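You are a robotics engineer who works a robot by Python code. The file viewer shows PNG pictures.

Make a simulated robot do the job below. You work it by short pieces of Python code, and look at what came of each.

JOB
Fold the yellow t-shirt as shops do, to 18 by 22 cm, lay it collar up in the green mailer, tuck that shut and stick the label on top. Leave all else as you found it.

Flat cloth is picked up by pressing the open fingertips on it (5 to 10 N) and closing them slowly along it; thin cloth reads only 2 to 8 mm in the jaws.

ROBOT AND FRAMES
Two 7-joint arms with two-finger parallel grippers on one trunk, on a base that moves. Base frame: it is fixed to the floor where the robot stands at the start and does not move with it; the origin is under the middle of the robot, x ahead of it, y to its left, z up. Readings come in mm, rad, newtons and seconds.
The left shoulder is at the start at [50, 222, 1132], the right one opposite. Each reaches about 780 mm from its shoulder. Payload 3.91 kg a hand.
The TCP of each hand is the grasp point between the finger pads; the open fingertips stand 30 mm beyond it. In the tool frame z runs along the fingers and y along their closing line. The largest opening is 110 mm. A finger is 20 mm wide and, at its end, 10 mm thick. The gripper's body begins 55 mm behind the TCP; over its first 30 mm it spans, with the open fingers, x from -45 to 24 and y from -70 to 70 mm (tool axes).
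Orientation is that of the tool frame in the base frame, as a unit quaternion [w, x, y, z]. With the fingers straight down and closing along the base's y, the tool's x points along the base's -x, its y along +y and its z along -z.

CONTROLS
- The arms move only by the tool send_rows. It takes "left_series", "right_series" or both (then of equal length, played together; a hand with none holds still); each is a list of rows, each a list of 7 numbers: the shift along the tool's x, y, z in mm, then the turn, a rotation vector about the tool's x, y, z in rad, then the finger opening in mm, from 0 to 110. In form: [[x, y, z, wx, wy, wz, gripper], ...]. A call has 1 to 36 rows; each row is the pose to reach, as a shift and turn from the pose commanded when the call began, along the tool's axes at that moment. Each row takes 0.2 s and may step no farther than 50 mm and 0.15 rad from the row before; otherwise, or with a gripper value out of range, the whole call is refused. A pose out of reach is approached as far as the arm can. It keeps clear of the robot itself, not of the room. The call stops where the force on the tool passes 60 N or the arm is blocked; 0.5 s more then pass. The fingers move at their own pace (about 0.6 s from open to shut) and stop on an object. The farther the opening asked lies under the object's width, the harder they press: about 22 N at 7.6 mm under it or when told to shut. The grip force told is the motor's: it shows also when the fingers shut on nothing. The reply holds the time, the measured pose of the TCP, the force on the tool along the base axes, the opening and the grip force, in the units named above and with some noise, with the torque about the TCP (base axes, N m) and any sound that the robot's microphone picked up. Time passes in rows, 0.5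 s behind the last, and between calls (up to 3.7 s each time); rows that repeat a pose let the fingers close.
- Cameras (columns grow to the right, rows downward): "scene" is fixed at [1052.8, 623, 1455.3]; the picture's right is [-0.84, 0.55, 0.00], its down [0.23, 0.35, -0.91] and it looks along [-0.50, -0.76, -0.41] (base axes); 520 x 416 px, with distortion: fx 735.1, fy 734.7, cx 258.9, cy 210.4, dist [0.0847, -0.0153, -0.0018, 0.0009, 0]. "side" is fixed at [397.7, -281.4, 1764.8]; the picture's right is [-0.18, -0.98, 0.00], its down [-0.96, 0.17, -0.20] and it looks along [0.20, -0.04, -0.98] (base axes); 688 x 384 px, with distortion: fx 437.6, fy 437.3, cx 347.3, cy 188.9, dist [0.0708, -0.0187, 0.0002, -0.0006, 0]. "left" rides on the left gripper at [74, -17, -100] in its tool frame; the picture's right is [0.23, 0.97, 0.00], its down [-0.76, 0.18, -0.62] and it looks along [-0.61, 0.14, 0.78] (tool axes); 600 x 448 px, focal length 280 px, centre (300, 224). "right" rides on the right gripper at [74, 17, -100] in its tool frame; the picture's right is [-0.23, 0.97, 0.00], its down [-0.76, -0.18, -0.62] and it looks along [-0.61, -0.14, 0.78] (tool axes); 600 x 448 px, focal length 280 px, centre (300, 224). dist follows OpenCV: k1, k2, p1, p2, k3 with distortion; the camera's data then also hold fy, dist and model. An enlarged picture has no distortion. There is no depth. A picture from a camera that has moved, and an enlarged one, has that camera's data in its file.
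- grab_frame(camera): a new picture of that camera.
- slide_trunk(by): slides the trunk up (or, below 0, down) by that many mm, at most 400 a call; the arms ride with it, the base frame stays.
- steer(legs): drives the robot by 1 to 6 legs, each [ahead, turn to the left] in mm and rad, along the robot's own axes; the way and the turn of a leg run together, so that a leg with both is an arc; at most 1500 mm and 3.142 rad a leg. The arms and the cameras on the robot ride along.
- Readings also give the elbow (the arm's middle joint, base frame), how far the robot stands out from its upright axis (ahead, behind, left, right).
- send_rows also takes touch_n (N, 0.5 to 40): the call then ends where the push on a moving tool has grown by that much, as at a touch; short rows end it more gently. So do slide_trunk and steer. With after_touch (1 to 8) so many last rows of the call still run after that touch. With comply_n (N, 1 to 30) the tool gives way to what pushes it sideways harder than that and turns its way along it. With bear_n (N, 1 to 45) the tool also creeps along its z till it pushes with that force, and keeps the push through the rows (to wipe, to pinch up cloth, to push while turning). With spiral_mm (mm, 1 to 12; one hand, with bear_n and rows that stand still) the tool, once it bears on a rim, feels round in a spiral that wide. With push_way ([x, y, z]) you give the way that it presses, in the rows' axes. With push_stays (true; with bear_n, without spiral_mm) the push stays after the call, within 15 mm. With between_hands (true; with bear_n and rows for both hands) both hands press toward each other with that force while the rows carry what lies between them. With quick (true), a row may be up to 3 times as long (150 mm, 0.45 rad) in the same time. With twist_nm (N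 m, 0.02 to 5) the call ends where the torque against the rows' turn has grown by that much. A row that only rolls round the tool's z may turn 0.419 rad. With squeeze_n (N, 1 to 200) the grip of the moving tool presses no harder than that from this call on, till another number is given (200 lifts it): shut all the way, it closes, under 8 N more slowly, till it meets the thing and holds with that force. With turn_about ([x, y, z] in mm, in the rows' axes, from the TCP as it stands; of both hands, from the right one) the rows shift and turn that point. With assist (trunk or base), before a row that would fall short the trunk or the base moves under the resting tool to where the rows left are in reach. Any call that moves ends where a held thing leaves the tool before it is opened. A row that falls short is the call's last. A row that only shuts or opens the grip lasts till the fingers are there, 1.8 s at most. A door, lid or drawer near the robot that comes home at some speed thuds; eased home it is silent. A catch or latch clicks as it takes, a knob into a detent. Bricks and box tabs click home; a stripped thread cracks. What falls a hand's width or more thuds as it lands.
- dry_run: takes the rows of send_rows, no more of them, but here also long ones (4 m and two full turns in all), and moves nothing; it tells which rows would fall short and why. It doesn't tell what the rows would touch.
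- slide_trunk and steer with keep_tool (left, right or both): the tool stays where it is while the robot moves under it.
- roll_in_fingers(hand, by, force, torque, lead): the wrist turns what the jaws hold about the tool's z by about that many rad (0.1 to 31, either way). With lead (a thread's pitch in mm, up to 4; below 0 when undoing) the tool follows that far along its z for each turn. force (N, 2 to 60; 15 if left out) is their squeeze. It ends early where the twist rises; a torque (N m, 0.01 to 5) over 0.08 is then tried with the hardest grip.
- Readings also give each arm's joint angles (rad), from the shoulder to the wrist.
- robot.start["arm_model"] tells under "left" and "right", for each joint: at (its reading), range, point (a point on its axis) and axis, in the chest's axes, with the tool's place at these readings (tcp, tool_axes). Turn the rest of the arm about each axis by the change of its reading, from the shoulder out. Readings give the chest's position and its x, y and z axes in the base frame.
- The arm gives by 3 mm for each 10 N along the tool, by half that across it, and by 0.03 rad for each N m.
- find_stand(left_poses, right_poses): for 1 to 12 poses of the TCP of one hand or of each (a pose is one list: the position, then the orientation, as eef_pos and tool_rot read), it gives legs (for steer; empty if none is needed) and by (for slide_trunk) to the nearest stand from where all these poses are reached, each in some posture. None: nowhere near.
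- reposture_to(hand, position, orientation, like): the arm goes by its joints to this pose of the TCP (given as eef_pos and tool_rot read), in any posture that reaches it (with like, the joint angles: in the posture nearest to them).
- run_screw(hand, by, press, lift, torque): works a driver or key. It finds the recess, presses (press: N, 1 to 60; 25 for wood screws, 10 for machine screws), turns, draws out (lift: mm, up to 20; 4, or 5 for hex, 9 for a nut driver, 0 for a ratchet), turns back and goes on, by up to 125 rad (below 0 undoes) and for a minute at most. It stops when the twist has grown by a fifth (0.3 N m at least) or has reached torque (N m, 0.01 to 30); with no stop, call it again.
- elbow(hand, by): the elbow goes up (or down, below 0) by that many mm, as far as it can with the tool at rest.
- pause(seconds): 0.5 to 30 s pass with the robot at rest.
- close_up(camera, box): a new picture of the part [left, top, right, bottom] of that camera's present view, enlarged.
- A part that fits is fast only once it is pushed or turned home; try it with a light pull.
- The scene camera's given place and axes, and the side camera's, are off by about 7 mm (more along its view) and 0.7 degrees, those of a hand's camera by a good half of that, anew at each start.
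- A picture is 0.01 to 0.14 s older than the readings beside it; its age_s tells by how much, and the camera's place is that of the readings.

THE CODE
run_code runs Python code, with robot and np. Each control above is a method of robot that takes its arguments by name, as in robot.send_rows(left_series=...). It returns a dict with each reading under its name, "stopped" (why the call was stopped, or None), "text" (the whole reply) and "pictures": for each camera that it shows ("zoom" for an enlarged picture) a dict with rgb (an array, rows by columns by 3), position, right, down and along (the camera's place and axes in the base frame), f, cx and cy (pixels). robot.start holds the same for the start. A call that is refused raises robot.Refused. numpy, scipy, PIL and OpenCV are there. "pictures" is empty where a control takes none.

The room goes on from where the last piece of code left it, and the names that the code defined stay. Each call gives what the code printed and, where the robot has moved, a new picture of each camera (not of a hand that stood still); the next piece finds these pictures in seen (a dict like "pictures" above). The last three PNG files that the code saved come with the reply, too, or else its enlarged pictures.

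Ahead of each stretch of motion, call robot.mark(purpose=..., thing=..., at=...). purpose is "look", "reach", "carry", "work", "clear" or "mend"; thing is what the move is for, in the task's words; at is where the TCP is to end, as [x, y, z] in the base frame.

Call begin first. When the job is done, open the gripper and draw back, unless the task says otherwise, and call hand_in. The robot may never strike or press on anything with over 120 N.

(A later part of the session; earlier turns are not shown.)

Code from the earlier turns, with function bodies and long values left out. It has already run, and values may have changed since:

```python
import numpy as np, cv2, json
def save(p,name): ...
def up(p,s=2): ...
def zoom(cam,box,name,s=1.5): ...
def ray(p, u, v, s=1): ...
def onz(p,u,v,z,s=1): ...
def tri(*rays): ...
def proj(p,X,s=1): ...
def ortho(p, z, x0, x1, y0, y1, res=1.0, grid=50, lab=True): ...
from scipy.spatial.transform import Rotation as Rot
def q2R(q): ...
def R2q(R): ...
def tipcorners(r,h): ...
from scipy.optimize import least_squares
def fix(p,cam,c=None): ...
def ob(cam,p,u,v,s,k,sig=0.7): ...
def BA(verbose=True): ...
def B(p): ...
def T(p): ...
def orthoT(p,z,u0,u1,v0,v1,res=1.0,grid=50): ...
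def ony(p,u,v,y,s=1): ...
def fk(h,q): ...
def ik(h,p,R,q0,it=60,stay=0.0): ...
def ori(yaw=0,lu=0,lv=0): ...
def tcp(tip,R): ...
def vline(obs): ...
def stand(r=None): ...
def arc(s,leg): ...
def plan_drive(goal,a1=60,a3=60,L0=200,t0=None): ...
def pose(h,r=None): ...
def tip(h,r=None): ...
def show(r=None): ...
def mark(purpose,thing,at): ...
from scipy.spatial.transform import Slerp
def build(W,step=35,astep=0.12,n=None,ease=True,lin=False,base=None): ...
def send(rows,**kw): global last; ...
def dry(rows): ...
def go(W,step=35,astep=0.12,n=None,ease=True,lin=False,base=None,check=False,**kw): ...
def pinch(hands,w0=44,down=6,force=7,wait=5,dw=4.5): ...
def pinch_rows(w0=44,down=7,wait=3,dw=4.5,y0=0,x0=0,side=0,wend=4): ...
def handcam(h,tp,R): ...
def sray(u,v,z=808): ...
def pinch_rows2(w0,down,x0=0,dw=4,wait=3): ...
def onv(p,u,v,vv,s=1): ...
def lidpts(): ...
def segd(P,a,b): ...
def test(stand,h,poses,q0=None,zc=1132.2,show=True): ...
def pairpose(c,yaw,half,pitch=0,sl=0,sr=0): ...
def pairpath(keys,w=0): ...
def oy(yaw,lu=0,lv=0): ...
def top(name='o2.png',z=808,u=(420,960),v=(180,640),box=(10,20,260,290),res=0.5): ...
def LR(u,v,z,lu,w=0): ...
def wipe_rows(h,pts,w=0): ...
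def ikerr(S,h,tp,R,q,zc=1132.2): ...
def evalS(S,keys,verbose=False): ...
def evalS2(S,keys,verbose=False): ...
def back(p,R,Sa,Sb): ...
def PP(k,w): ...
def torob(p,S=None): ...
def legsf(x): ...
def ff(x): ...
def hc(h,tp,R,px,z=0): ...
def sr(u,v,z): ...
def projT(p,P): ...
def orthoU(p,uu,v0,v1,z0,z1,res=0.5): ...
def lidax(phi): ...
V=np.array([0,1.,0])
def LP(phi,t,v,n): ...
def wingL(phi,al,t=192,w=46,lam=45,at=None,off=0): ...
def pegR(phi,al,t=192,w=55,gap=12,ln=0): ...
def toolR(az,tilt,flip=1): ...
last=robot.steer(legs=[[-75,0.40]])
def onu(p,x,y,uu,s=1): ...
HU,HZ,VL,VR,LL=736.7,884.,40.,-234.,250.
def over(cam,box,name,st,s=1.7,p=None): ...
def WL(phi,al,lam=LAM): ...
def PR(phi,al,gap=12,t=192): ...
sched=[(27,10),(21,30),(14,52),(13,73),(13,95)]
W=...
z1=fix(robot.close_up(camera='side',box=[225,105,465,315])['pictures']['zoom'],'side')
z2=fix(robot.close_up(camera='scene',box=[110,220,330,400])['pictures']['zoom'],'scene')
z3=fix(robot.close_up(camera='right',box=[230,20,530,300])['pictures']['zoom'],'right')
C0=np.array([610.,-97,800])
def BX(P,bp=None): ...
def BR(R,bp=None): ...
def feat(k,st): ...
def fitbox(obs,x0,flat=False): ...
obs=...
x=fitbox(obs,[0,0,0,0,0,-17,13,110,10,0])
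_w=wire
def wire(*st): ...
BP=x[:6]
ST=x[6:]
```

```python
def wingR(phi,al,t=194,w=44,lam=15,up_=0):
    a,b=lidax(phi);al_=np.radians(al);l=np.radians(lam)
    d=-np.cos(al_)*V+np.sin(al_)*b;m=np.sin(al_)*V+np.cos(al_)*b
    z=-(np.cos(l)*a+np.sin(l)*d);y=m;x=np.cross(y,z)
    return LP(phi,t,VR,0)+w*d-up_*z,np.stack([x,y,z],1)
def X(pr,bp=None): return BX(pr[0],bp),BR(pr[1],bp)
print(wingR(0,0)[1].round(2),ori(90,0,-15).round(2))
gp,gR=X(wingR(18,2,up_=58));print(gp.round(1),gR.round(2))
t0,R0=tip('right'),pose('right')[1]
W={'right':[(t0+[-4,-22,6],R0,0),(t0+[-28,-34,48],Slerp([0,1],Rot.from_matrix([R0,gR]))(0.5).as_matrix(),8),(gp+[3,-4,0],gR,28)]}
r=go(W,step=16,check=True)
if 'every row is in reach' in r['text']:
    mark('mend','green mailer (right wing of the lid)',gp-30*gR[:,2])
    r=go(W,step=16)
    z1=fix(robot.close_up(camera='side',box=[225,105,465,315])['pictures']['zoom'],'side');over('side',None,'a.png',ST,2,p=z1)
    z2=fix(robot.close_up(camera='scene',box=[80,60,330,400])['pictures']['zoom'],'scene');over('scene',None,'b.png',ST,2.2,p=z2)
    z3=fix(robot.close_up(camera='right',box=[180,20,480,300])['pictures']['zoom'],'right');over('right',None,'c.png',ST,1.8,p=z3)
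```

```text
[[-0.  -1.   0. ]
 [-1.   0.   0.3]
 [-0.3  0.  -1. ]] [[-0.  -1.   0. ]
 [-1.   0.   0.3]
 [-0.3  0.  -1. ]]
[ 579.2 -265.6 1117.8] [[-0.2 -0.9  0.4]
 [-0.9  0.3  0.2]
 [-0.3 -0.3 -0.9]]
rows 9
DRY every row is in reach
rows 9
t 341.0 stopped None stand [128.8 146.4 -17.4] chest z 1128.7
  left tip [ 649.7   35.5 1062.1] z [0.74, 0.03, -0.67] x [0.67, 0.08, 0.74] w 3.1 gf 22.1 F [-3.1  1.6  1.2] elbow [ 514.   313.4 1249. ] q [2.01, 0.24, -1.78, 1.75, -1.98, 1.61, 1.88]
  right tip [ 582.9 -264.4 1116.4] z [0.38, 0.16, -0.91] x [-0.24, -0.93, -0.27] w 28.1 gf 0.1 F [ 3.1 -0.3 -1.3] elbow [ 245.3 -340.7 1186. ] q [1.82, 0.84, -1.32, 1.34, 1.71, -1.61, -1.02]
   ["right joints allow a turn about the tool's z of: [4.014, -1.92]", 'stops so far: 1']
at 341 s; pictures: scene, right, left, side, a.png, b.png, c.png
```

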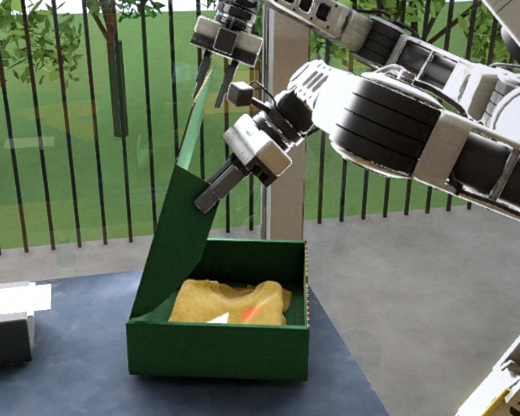

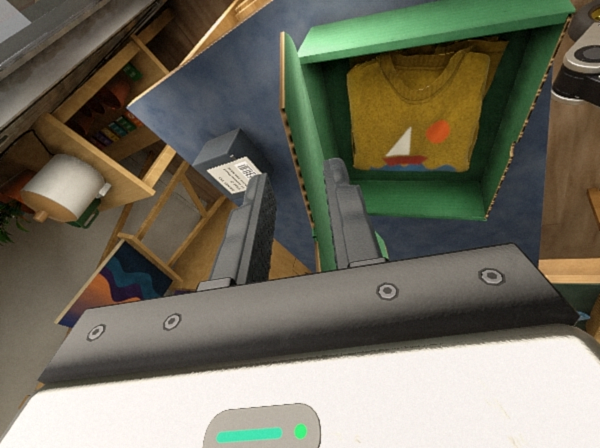

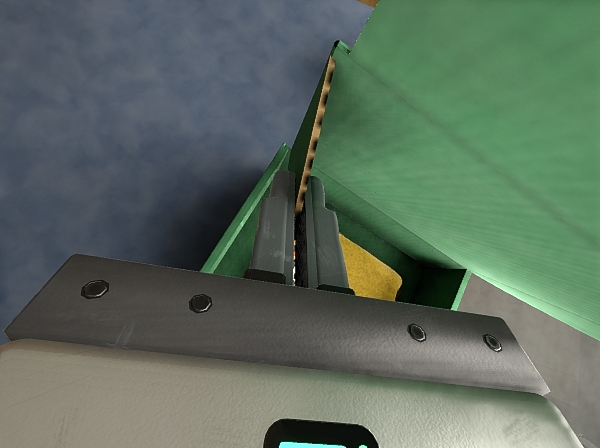

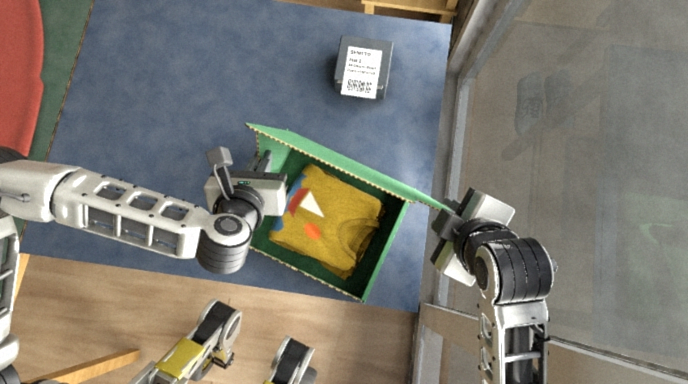

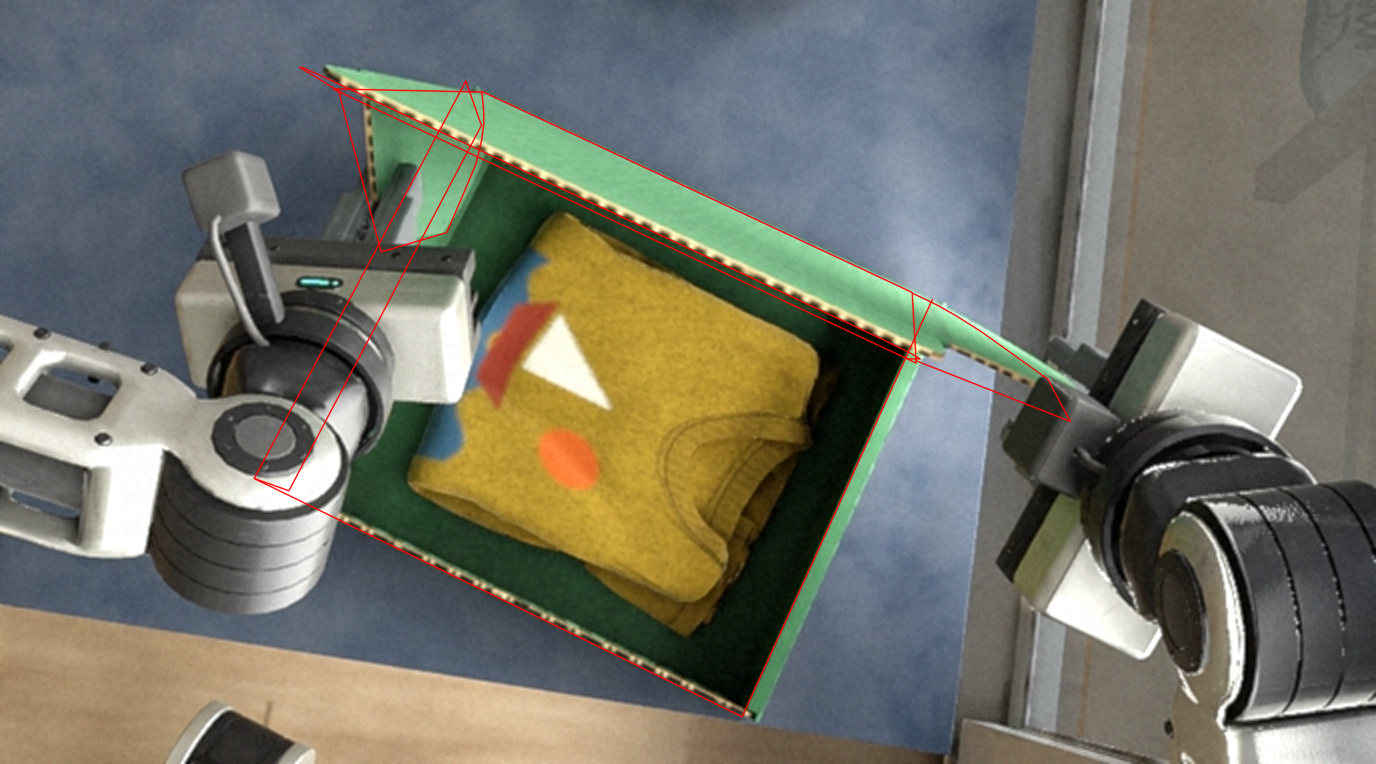

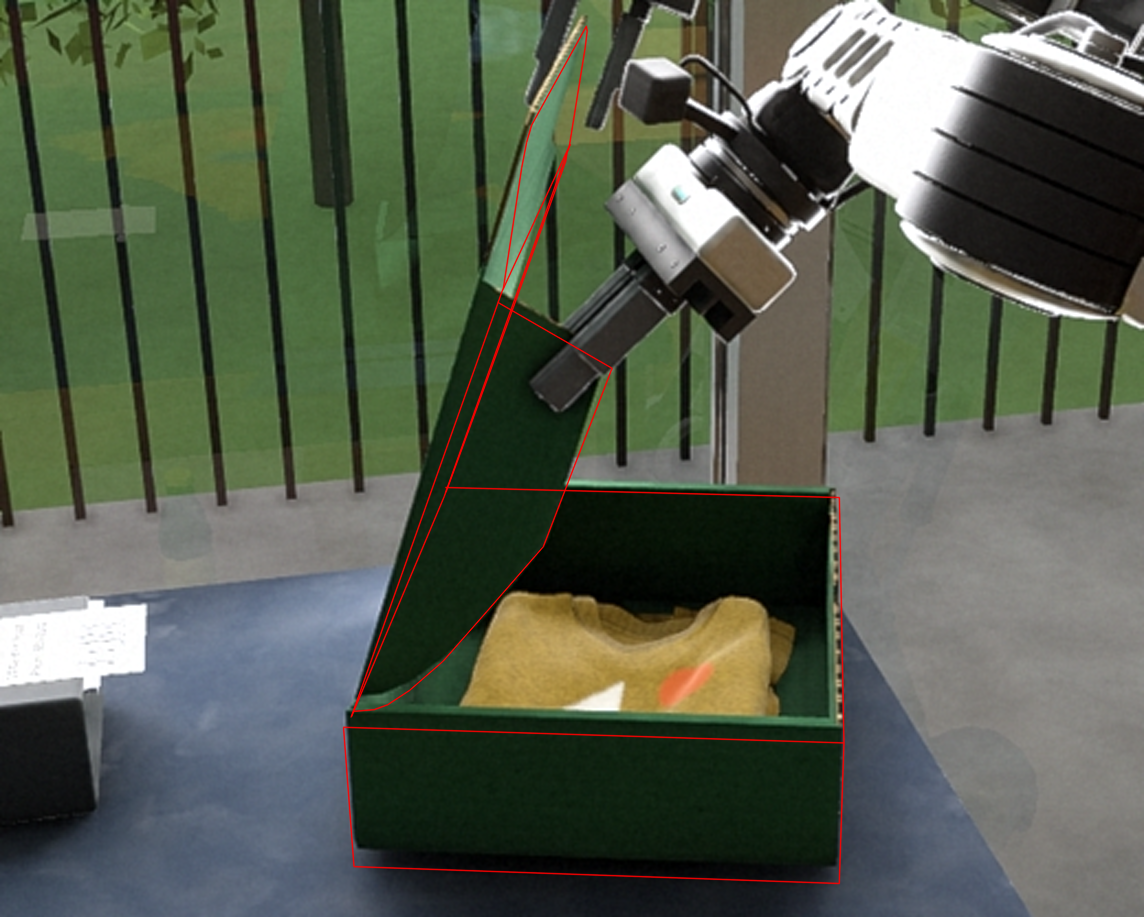

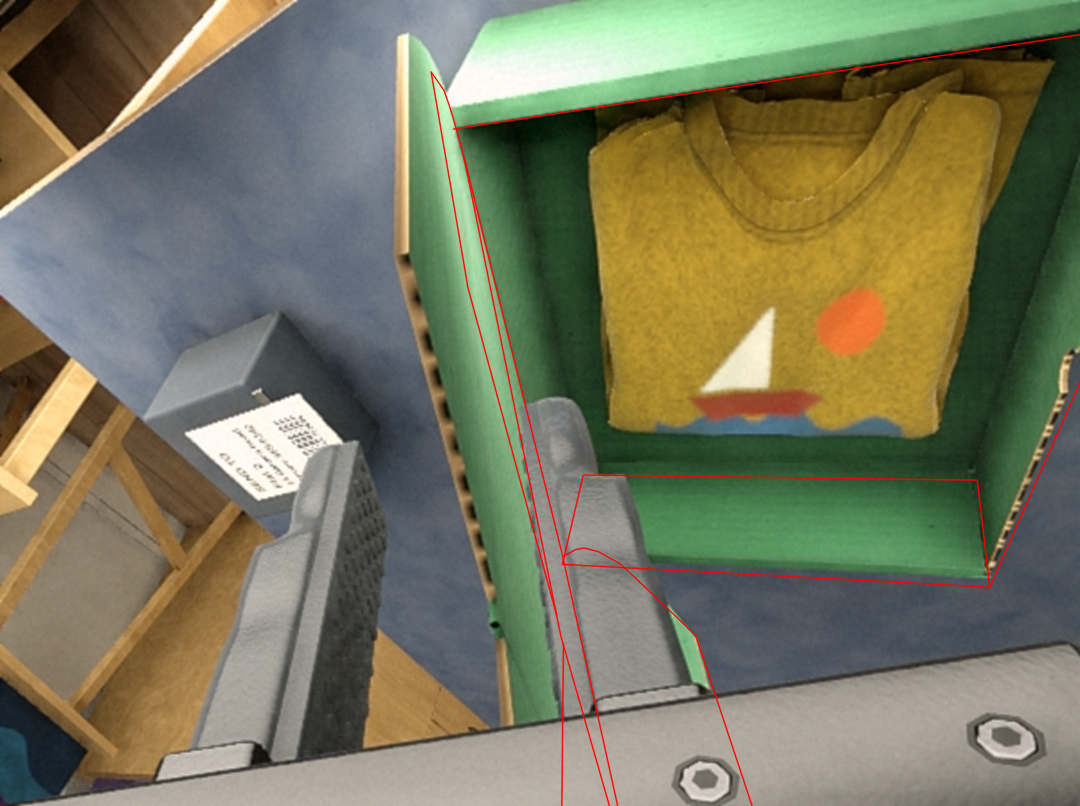

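```python
obs=[(('box',738,52,885),z2,(349,712),2.2),(('box',738,52,801),z2,(359,848),2.2),(('box',482,52,885),z2,(842,727),2.2),(('box',482,52,801),z2,(838,865),2.2),(('box',482,-246,885),z2,(835,488),2.2),
(('L',0,244),z2,(497,291),2.2),(('lid',LL,VL),z2,(485,280),2.2),(('L',73.3,111),z2,(543,547),2.2),
(('box',482,-246,885),z1,(759,719),2),(('box',738,-246,885),z1,(943,303),2),(('L',0,244),z1,(367,98),2),(('R',0,244),z1,(946,346),2),(('T',31,71),z1,(328,68),2),
(('R',73.3,111),z3,(404,36),1.8),(('R',73.5,217.5),z3,(404,258),1.8),(('R',0,244),z3,(490,598),1.8),(('box',482,52,885),z3,(990,576),1.8)]
x=fitbox(obs,np.r_[BP,ST]);BP=x[:6];ST=x[6:]
over('side',None,'a.png',ST,2,p=z1);over('scene',None,'b.png',ST,2.2,p=z2);over('right',None,'c.png',ST,1.8,p=z3)
print([BX(p).round(1) for p in[(738,52,800),(738,-246,800),(482,52,800),(482,-246,800)]])
def inL(phi,al):
    tp,R=tip('left'),pose('left')[1];Rb=BR(np.eye(3));q=Rb.T@(tp-C0-BP[:3])+C0;Rq=Rb.T@R
    a,b=lidax(phi);d=np.cos(np.radians(al))*V+np.sin(np.radians(al))*b;m=np.cross(a,d)
    e=q-LP(phi,0,VL,0);print('left t,w,m',np.round([e@a,e@d,e@m],1),'axis',np.round([-Rq[:,2]@a,-Rq[:,2]@d,-Rq[:,2]@m],2),'y',np.round([Rq[:,1]@a,Rq[:,1]@d,Rq[:,1]@m],2))
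inL(ST[0],ST[1])
```

```text
pose [-18.4  32.    3.5   1.8   0.  -16.4] phi,aL,aR,be [ 19.  111.2  -0.   -6.3] res [2.4 2.9 0.8 0.8 0.7 4.4 3.3 2.7 2.6 3.5 6.2 1.9 0.3 1.3 1.7 4.5 2.3]
[array([756.5,  41.7, 807.6]), array([ 672.3, -244. ,  798.2]), array([510.9, 114.1, 808.8]), array([ 426.7, -171.6,  799.4])]
left t,w,m [194.4  42.5   0.7] axis [0.9 0.5 0. ] y [-0.1  0.   1. ]
at 341 s; pictures: a.png, b.png, c.png
```

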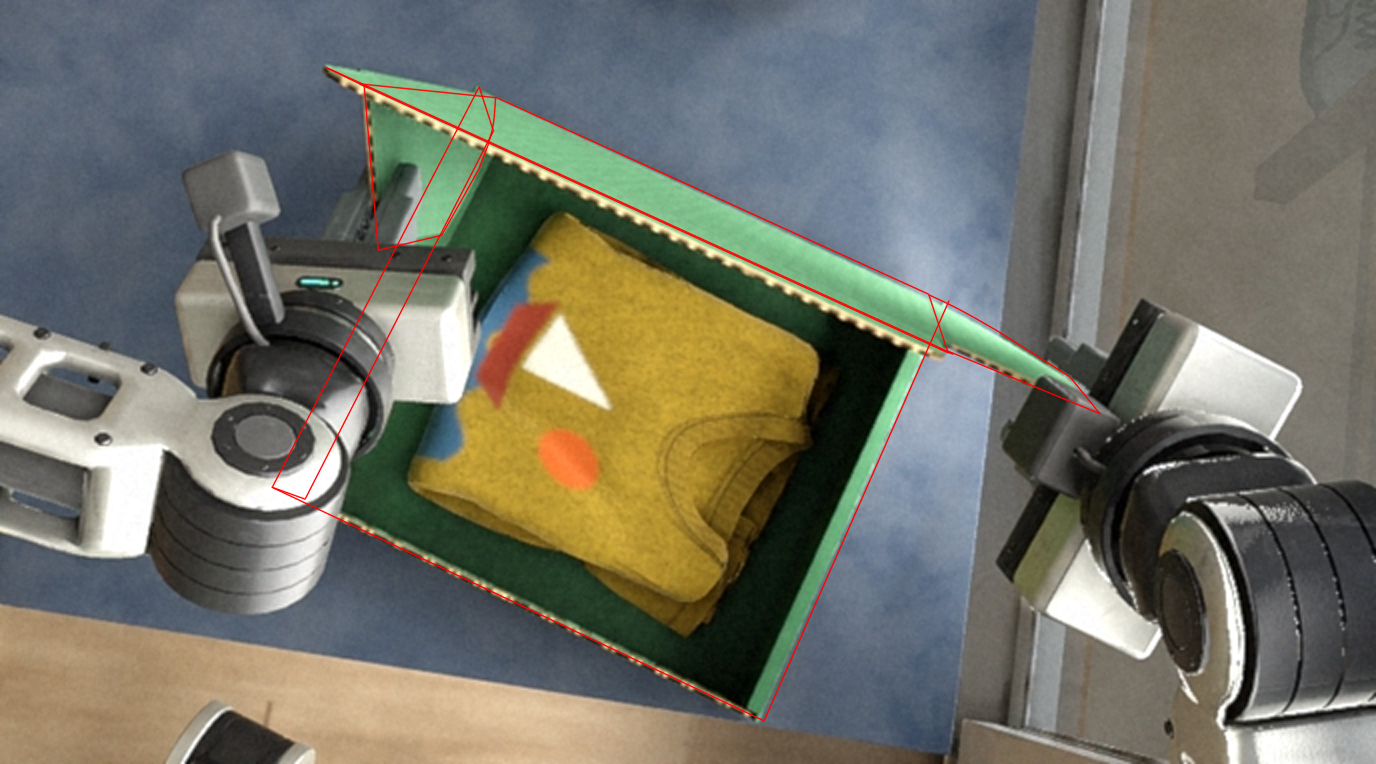

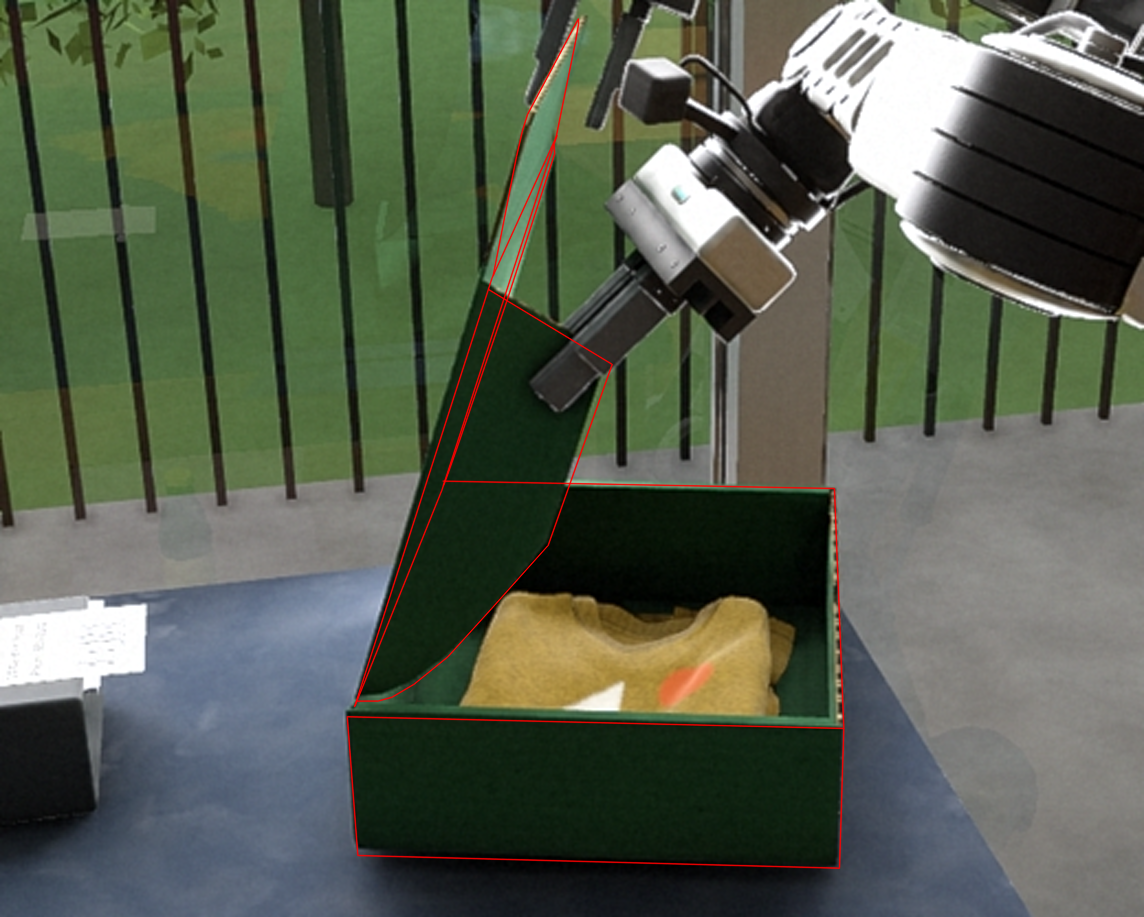

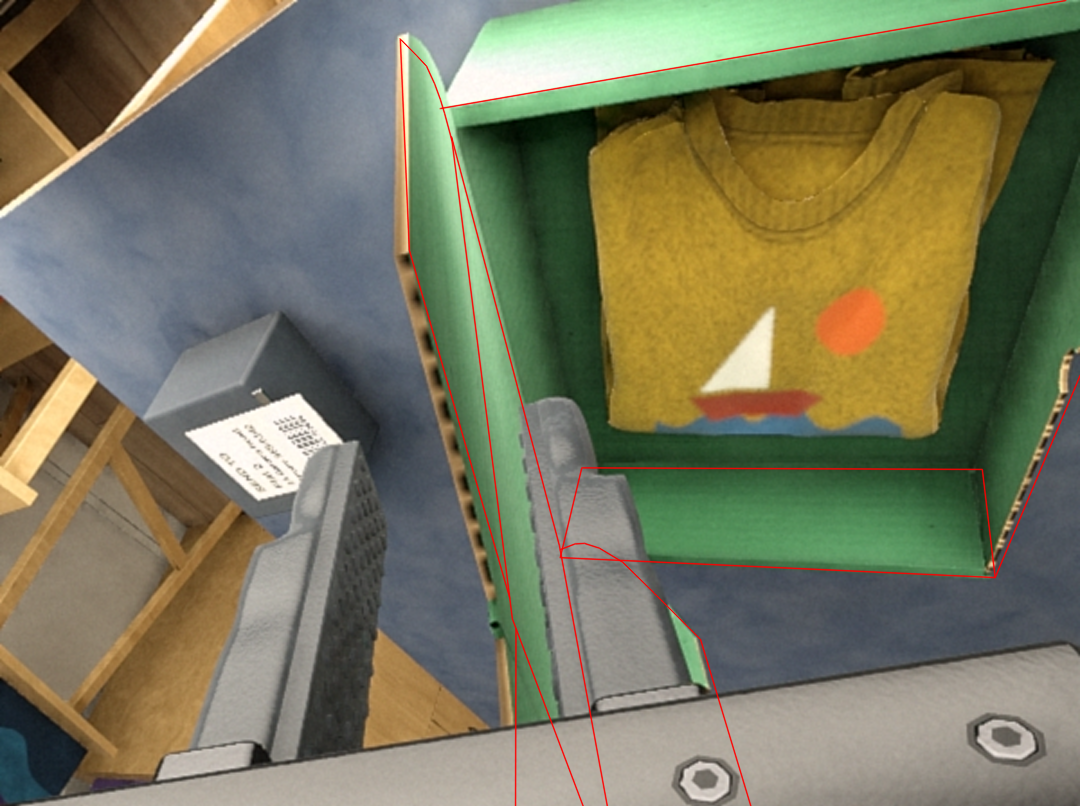

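```python
e0,e1=BX((738,-246,800)),BX((482,-246,800));axd=(e0-e1)/np.linalg.norm(e0-e1)
Rr=Rot.from_rotvec(-axd*np.radians(2.2)).as_matrix()
tl,Rl=tip('left'),pose('left')[1];tl2,Rl2=Rr@(tl-e0)+e0,Rr@Rl;print(tl.round(1),tl2.round(1))
BP=np.array([-18.,33,0,0,0,-16.4])
g1=X(wingR(18.5,0,up_=28));g2=X(wingR(18.5,0))
print(g2[0].round(1))
W={'left':[((tl+tl2)/2,Rl2,0),(tl2,Rl2,0)],'right':[(*g1,26),(*g2,22)]}
mark('mend','green mailer (right wing of the lid)',g2[0]-30*g2[1][:,2])
r=go(W,step=14)
ST=np.array([18.5,111,0,-3])
z1=fix(robot.close_up(camera='side',box=[225,105,465,315])['pictures']['zoom'],'side');over('side',None,'a.png',ST,2,p=z1)
z2=fix(robot.close_up(camera='scene',box=[80,60,330,400])['pictures']['zoom'],'scene');over('scene',None,'b.png',ST,2.2,p=z2)
z3=fix(robot.close_up(camera='right',box=[180,20,480,300])['pictures']['zoom'],'right');over('right',None,'c.png',ST,1.8,p=z3)
```

```text
[ 649.7   35.5 1062.1] [ 652.5   45.1 1051.9]
[ 603.4 -256.  1068. ]
rows 6
t 342.7 stopped None stand [128.8 146.4 -17.4] chest z 1128.7
  left tip [ 651.6   44.1 1053. ] z [0.73, 0.0, -0.68] x [0.67, 0.11, 0.73] w 2.9 gf 22.2 F [-4.8 -1.3  3.4] elbow [ 518.2  328.6 1243. ] q [1.99, 0.29, -1.78, 1.8, -2.0, 1.58, 1.91]
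  right tip [ 603.9 -255.8 1067.5] z [0.37, 0.17, -0.92] x [-0.19, -0.95, -0.25] w 21.1 gf 0.0 F [ 1.6 -0.5 -1.6] elbow [ 257.9 -337.4 1167. ] q [1.72, 0.81, -1.34, 1.34, 1.67, -1.52, -1.08]
   ["left joints allow a turn about the tool's z of: [4.887, -1.396]", "right joints allow a turn about the tool's z of: [4.014, -1.92]", 'stops so far: 1']
at 343 s; pictures: scene, right, left, side, a.png, b.png, c.png
```

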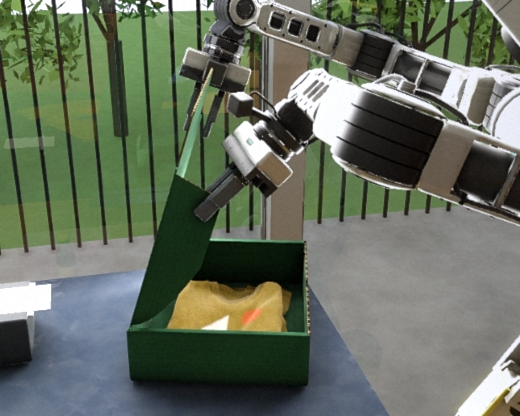

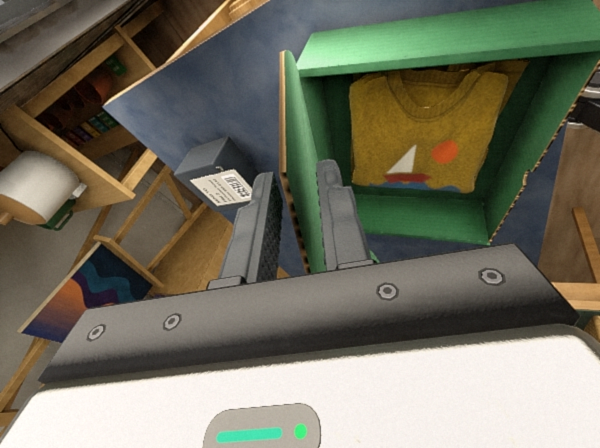

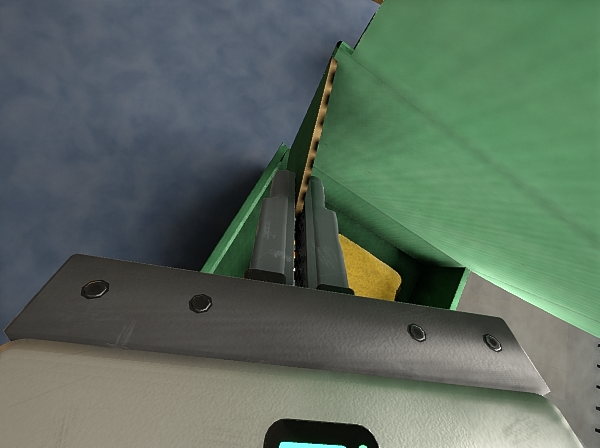

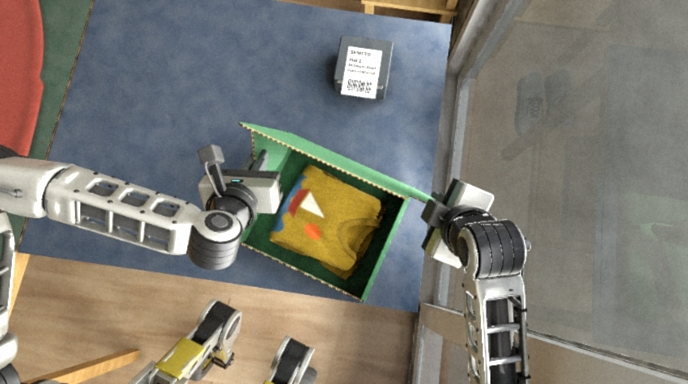

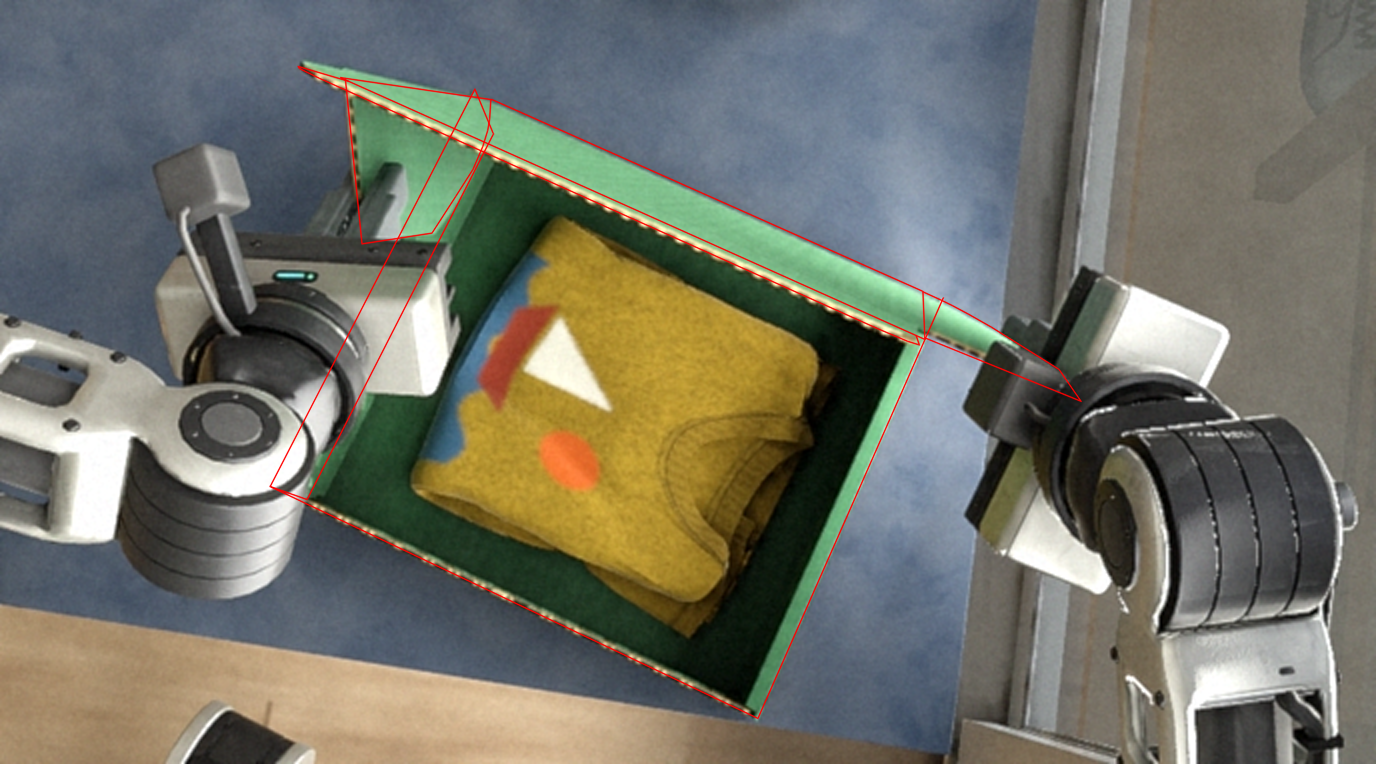

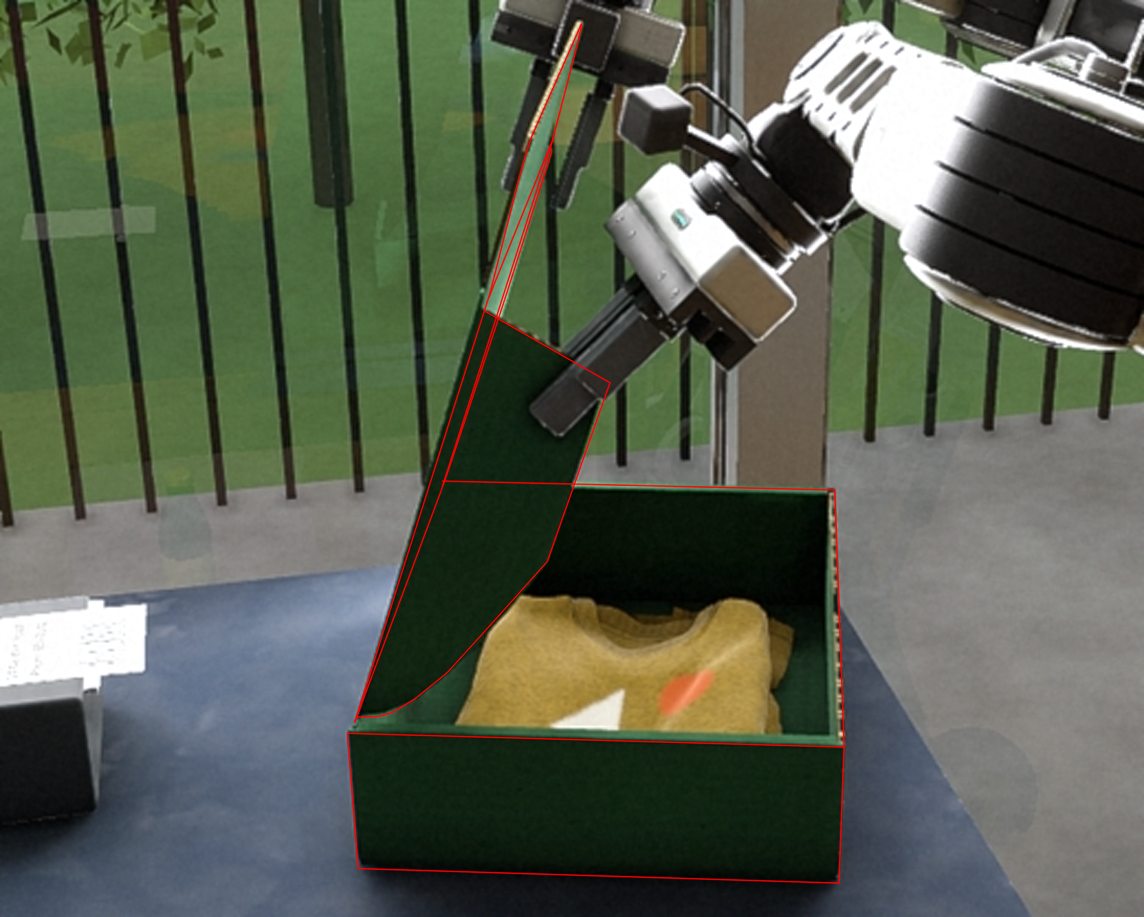

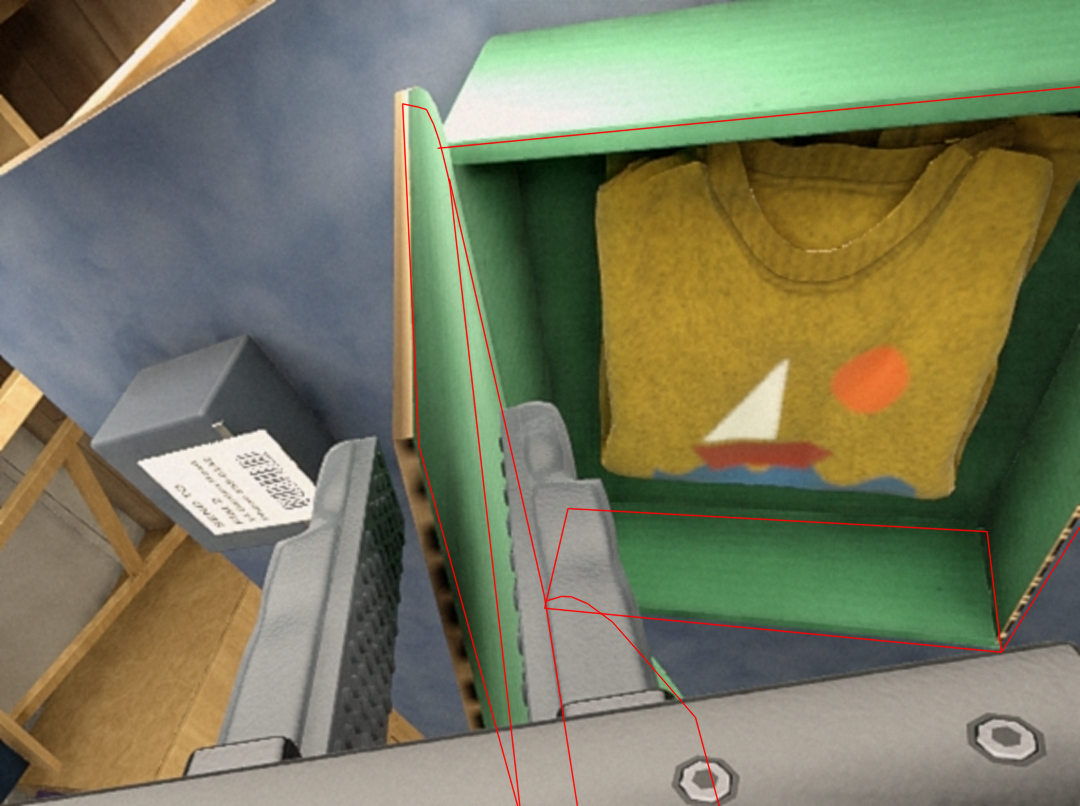

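```python
def WF(side,phi,al,bp):
    a,b=lidax(phi);al_=np.radians(al);sg=1 if side=='left' else -1
    d=sg*np.cos(al_)*V+np.sin(al_)*b
    return X((LP(phi,0,VL if sg>0 else VR,0),np.stack([a,d,np.cross(a,d)],1)),bp)
INH={}
def grab(h,phi,al,bp):
    o,F=WF(h,phi,al,bp);INH[h]=(F.T@(tip(h)-o),F.T@pose(h)[1]);print(h,INH[h][0].round(1),(-INH[h][1][:,2]).round(3),INH[h][1][:,1].round(3))
def HP(h,phi,al,bp):
    o,F=WF(h,phi,al,bp);return o+F@INH[h][0],F@INH[h][1]
grab('left',18.3,111,BP);grab('right',18.3,0,BP)
BPg=np.array([-5.,8,0,0,0,-3])
def bpi(s): return BP+(BPg-BP)*s
keys=[(18.3,111,0,0),(17,108,14,0.3),(15,104,30,0.65),(13.5,100,48,1),(13,98,72,1),(13,96,96,1),(22,96,96,1),(31,96,96,1),(40,96,96,1)]
S=stand();ql=np.array(last['left_joint angles']);qr=np.array(last['right_joint angles'])
for ph,aL,aR,s in keys:
    ql,el,pl=ikerr(S,'left',*HP('left',ph,aL,bpi(s)),ql);qr,er,pr=ikerr(S,'right',*HP('right',ph,aR,bpi(s)),qr)
    print(ph,'L %.0f'%el,ql.round(2).tolist(),pl[3].round(),pl[5].round(),'R %.0f'%er,qr.round(2).tolist(),pr[3].round(),pr[5].round())
W={'left':[(*HP('left',p,aL,bpi(s)),0) for p,aL,aR,s in keys[1:]],'right':[(*HP('right',p,aR,bpi(s)),0) for p,aL,aR,s in keys[1:]]}
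r=go(W,step=18,astep=0.10,check=True)
```

```text
left [191.9  45.    0.4] [0.9 0.5 0. ] [-0. -0.  1.]
right [193.4  43.7  -0.4] [ 1.   0.3 -0. ] [-0.  0. -1.]
18.3 L 0 [1.98, 0.29, -1.79, 1.8, -2.01, 1.57, 1.92] [ 519.  328. 1245.] [ 490.   44. 1202.] R 0 [1.72, 0.81, -1.34, 1.34, 1.67, -1.52, -1.08] [ 257. -338. 1169.] [ 524. -292. 1269.]
17 L 0 [1.99, 0.27, -1.78, 1.76, -1.98, 1.6, 1.9] [ 517.  320. 1247.] [ 492.   35. 1207.] R 0 [1.71, 0.79, -1.34, 1.3, 1.66, -1.48, -0.93] [ 261. -336. 1167.] [ 530. -298. 1265.]
15 L 0 [1.99, 0.24, -1.77, 1.71, -1.93, 1.61, 1.86] [ 516.  313. 1248.] [ 498.   27. 1215.] R 0 [1.71, 0.75, -1.34, 1.23, 1.66, -1.46, -0.75] [ 272. -329. 1168.] [ 543. -299. 1263.]
13.5 L 0 [1.99, 0.22, -1.77, 1.67, -1.9, 1.63, 1.84] [ 515.  307. 1249.] [ 501.   20. 1220.] R 0 [1.71, 0.71, -1.36, 1.2, 1.63, -1.43, -0.51] [ 281. -322. 1170.] [ 553. -291. 1261.]
13 L 0 [1.99, 0.24, -1.76, 1.68, -1.9, 1.62, 1.8] [ 515.  312. 1250.] [ 503.   25. 1222.] R 0 [1.73, 0.75, -1.4, 1.38, 1.53, -1.39, 0.06] [ 272. -328. 1172.] [ 538. -253. 1258.]
13 L 0 [2.0, 0.26, -1.76, 1.7, -1.9, 1.6, 1.77] [ 516.  317. 1250.] [ 502.   30. 1222.] R 0 [1.76, 0.71, -1.44, 1.46, 1.42, -1.42, 0.62] [ 280. -321. 1179.] [ 536. -211. 1257.]
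22 L 0 [2.01, 0.22, -1.84, 1.88, -2.04, 1.66, 2.0] [ 514.  306. 1251.] [ 452.   33. 1181.] R 0 [1.7, 0.89, -1.44, 1.77, 1.28, -1.28, 0.77] [ 236. -350. 1161.] [ 480. -208. 1223.]
31 L 0 [1.99, 0.13, -1.93, 2.0, -2.18, 1.76, 2.22] [ 511.  280. 1246.] [ 409.   35. 1133.] R 0 [1.62, 1.05, -1.46, 2.01, 1.08, -1.12, 0.93] [ 193. -367. 1142.] [ 430. -206. 1180.]
40 L 0 [1.93, 0.01, -2.04, 2.05, -2.3, 1.89, 2.42] [ 507.  244. 1230.] [ 375.   37. 1078.] R 0 [1.5, 1.18, -1.49, 2.19, 0.77, -0.97, 1.11] [ 155. -375. 1124.] [ 387. -204. 1130.]
rows 22
DRY every row is in reach
at 343 s; pictures: scene, side
```

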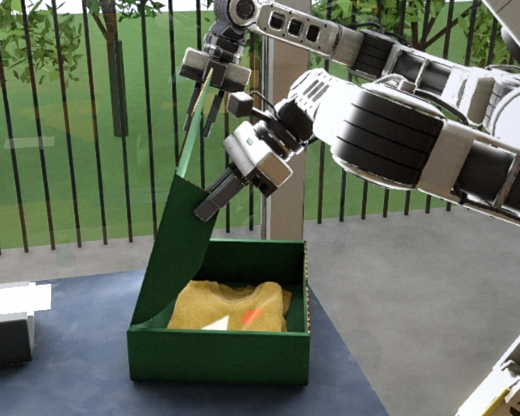

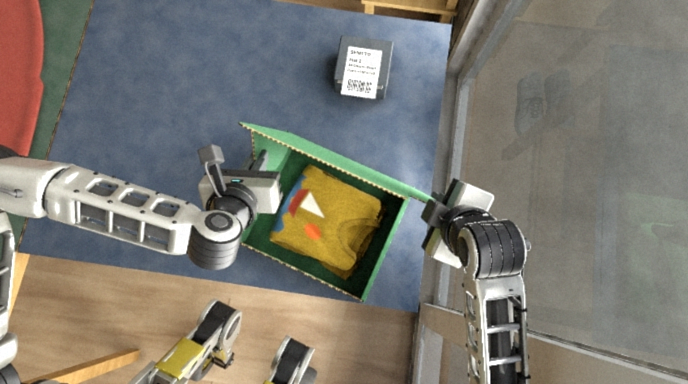

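```python
keys=[(17,109,14,0.3),(15,106,30,0.65),(13.5,103,48,1),(13,101,72,1),(13,100,96,1)]
mark('work','green mailer (fold in the right wing)',HP('right',13,96,BPg)[0]-30*HP('right',13,96,BPg)[1][:,2])
r=send({'right_series':[[0,0,0,0,0,0,0]]})
W={'left':[(*HP('left',p,aL,bpi(s)),0) for p,aL,aR,s in keys],'right':[(*HP('right',p,aR,bpi(s)),0) for p,aL,aR,s in keys]}
r=go(W,step=14,astep=0.10)
print(r['left_moment'],r['right_moment'])
BP=BPg.copy();ST=np.array([13,100,96,0])
z1=over('side',[225,90,465,315],'a.png',ST,2);z2=over('scene',[80,40,330,400],'b.png',ST,2.2)
```

```text
t 343.3 stopped None stand [128.8 146.4 -17.4] chest z 1128.6
  left tip [ 652.4   44.5 1052.2] z [0.74, 0.0, -0.67] x [0.67, 0.11, 0.73] w 3.1 gf 22.3 F [-4.9 -2.1  0.2] elbow [ 518.6  327.7 1243. ] q [1.99, 0.29, -1.79, 1.8, -2.01, 1.58, 1.92]
  right tip [ 603.8 -255.5 1067.9] z [0.36, 0.16, -0.92] x [-0.19, -0.95, -0.25] w 2.4 gf 22.4 F [ 2.9  0.5 -1.7] elbow [ 257.9 -337.4 1167. ] q [1.73, 0.81, -1.34, 1.33, 1.67, -1.53, -1.07]
   ["right joints allow a turn about the tool's z of: [4.014, -1.92]", 'stops so far: 1']
rows 17
t 347.0 stopped None stand [128.8 146.4 -17.4] chest z 1128.6
  left tip [ 653.1   38.2 1060.2] z [0.68, 0.09, -0.73] x [0.72, 0.1, 0.68] w 3.4 gf 22.2 F [-3.   0.4 -1.6] elbow [ 514.7  305.2 1246. ] q [1.99, 0.22, -1.76, 1.65, -1.9, 1.64, 1.82]
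  right tip [ 638.6 -224.6 1063.5] z [0.47, -0.05, -0.88] x [-0.87, 0.14, -0.47] w 2.4 gf 21.9 F [ 2.8 -3.7  0.7] elbow [ 280.8 -321.1 1178. ] q [1.77, 0.71, -1.44, 1.46, 1.43, -1.43, 0.61]
   ["left joints allow a turn about the tool's z of: [4.712, -1.396]", "right joints allow a turn about the tool's z of: [2.443, -3.491]", 'stops so far: 1']
[-1.06, -0.69, -0.34] [0.06, 0.32, 0.12]
at 347 s; pictures: scene, right, left, side, a.png, b.png
```

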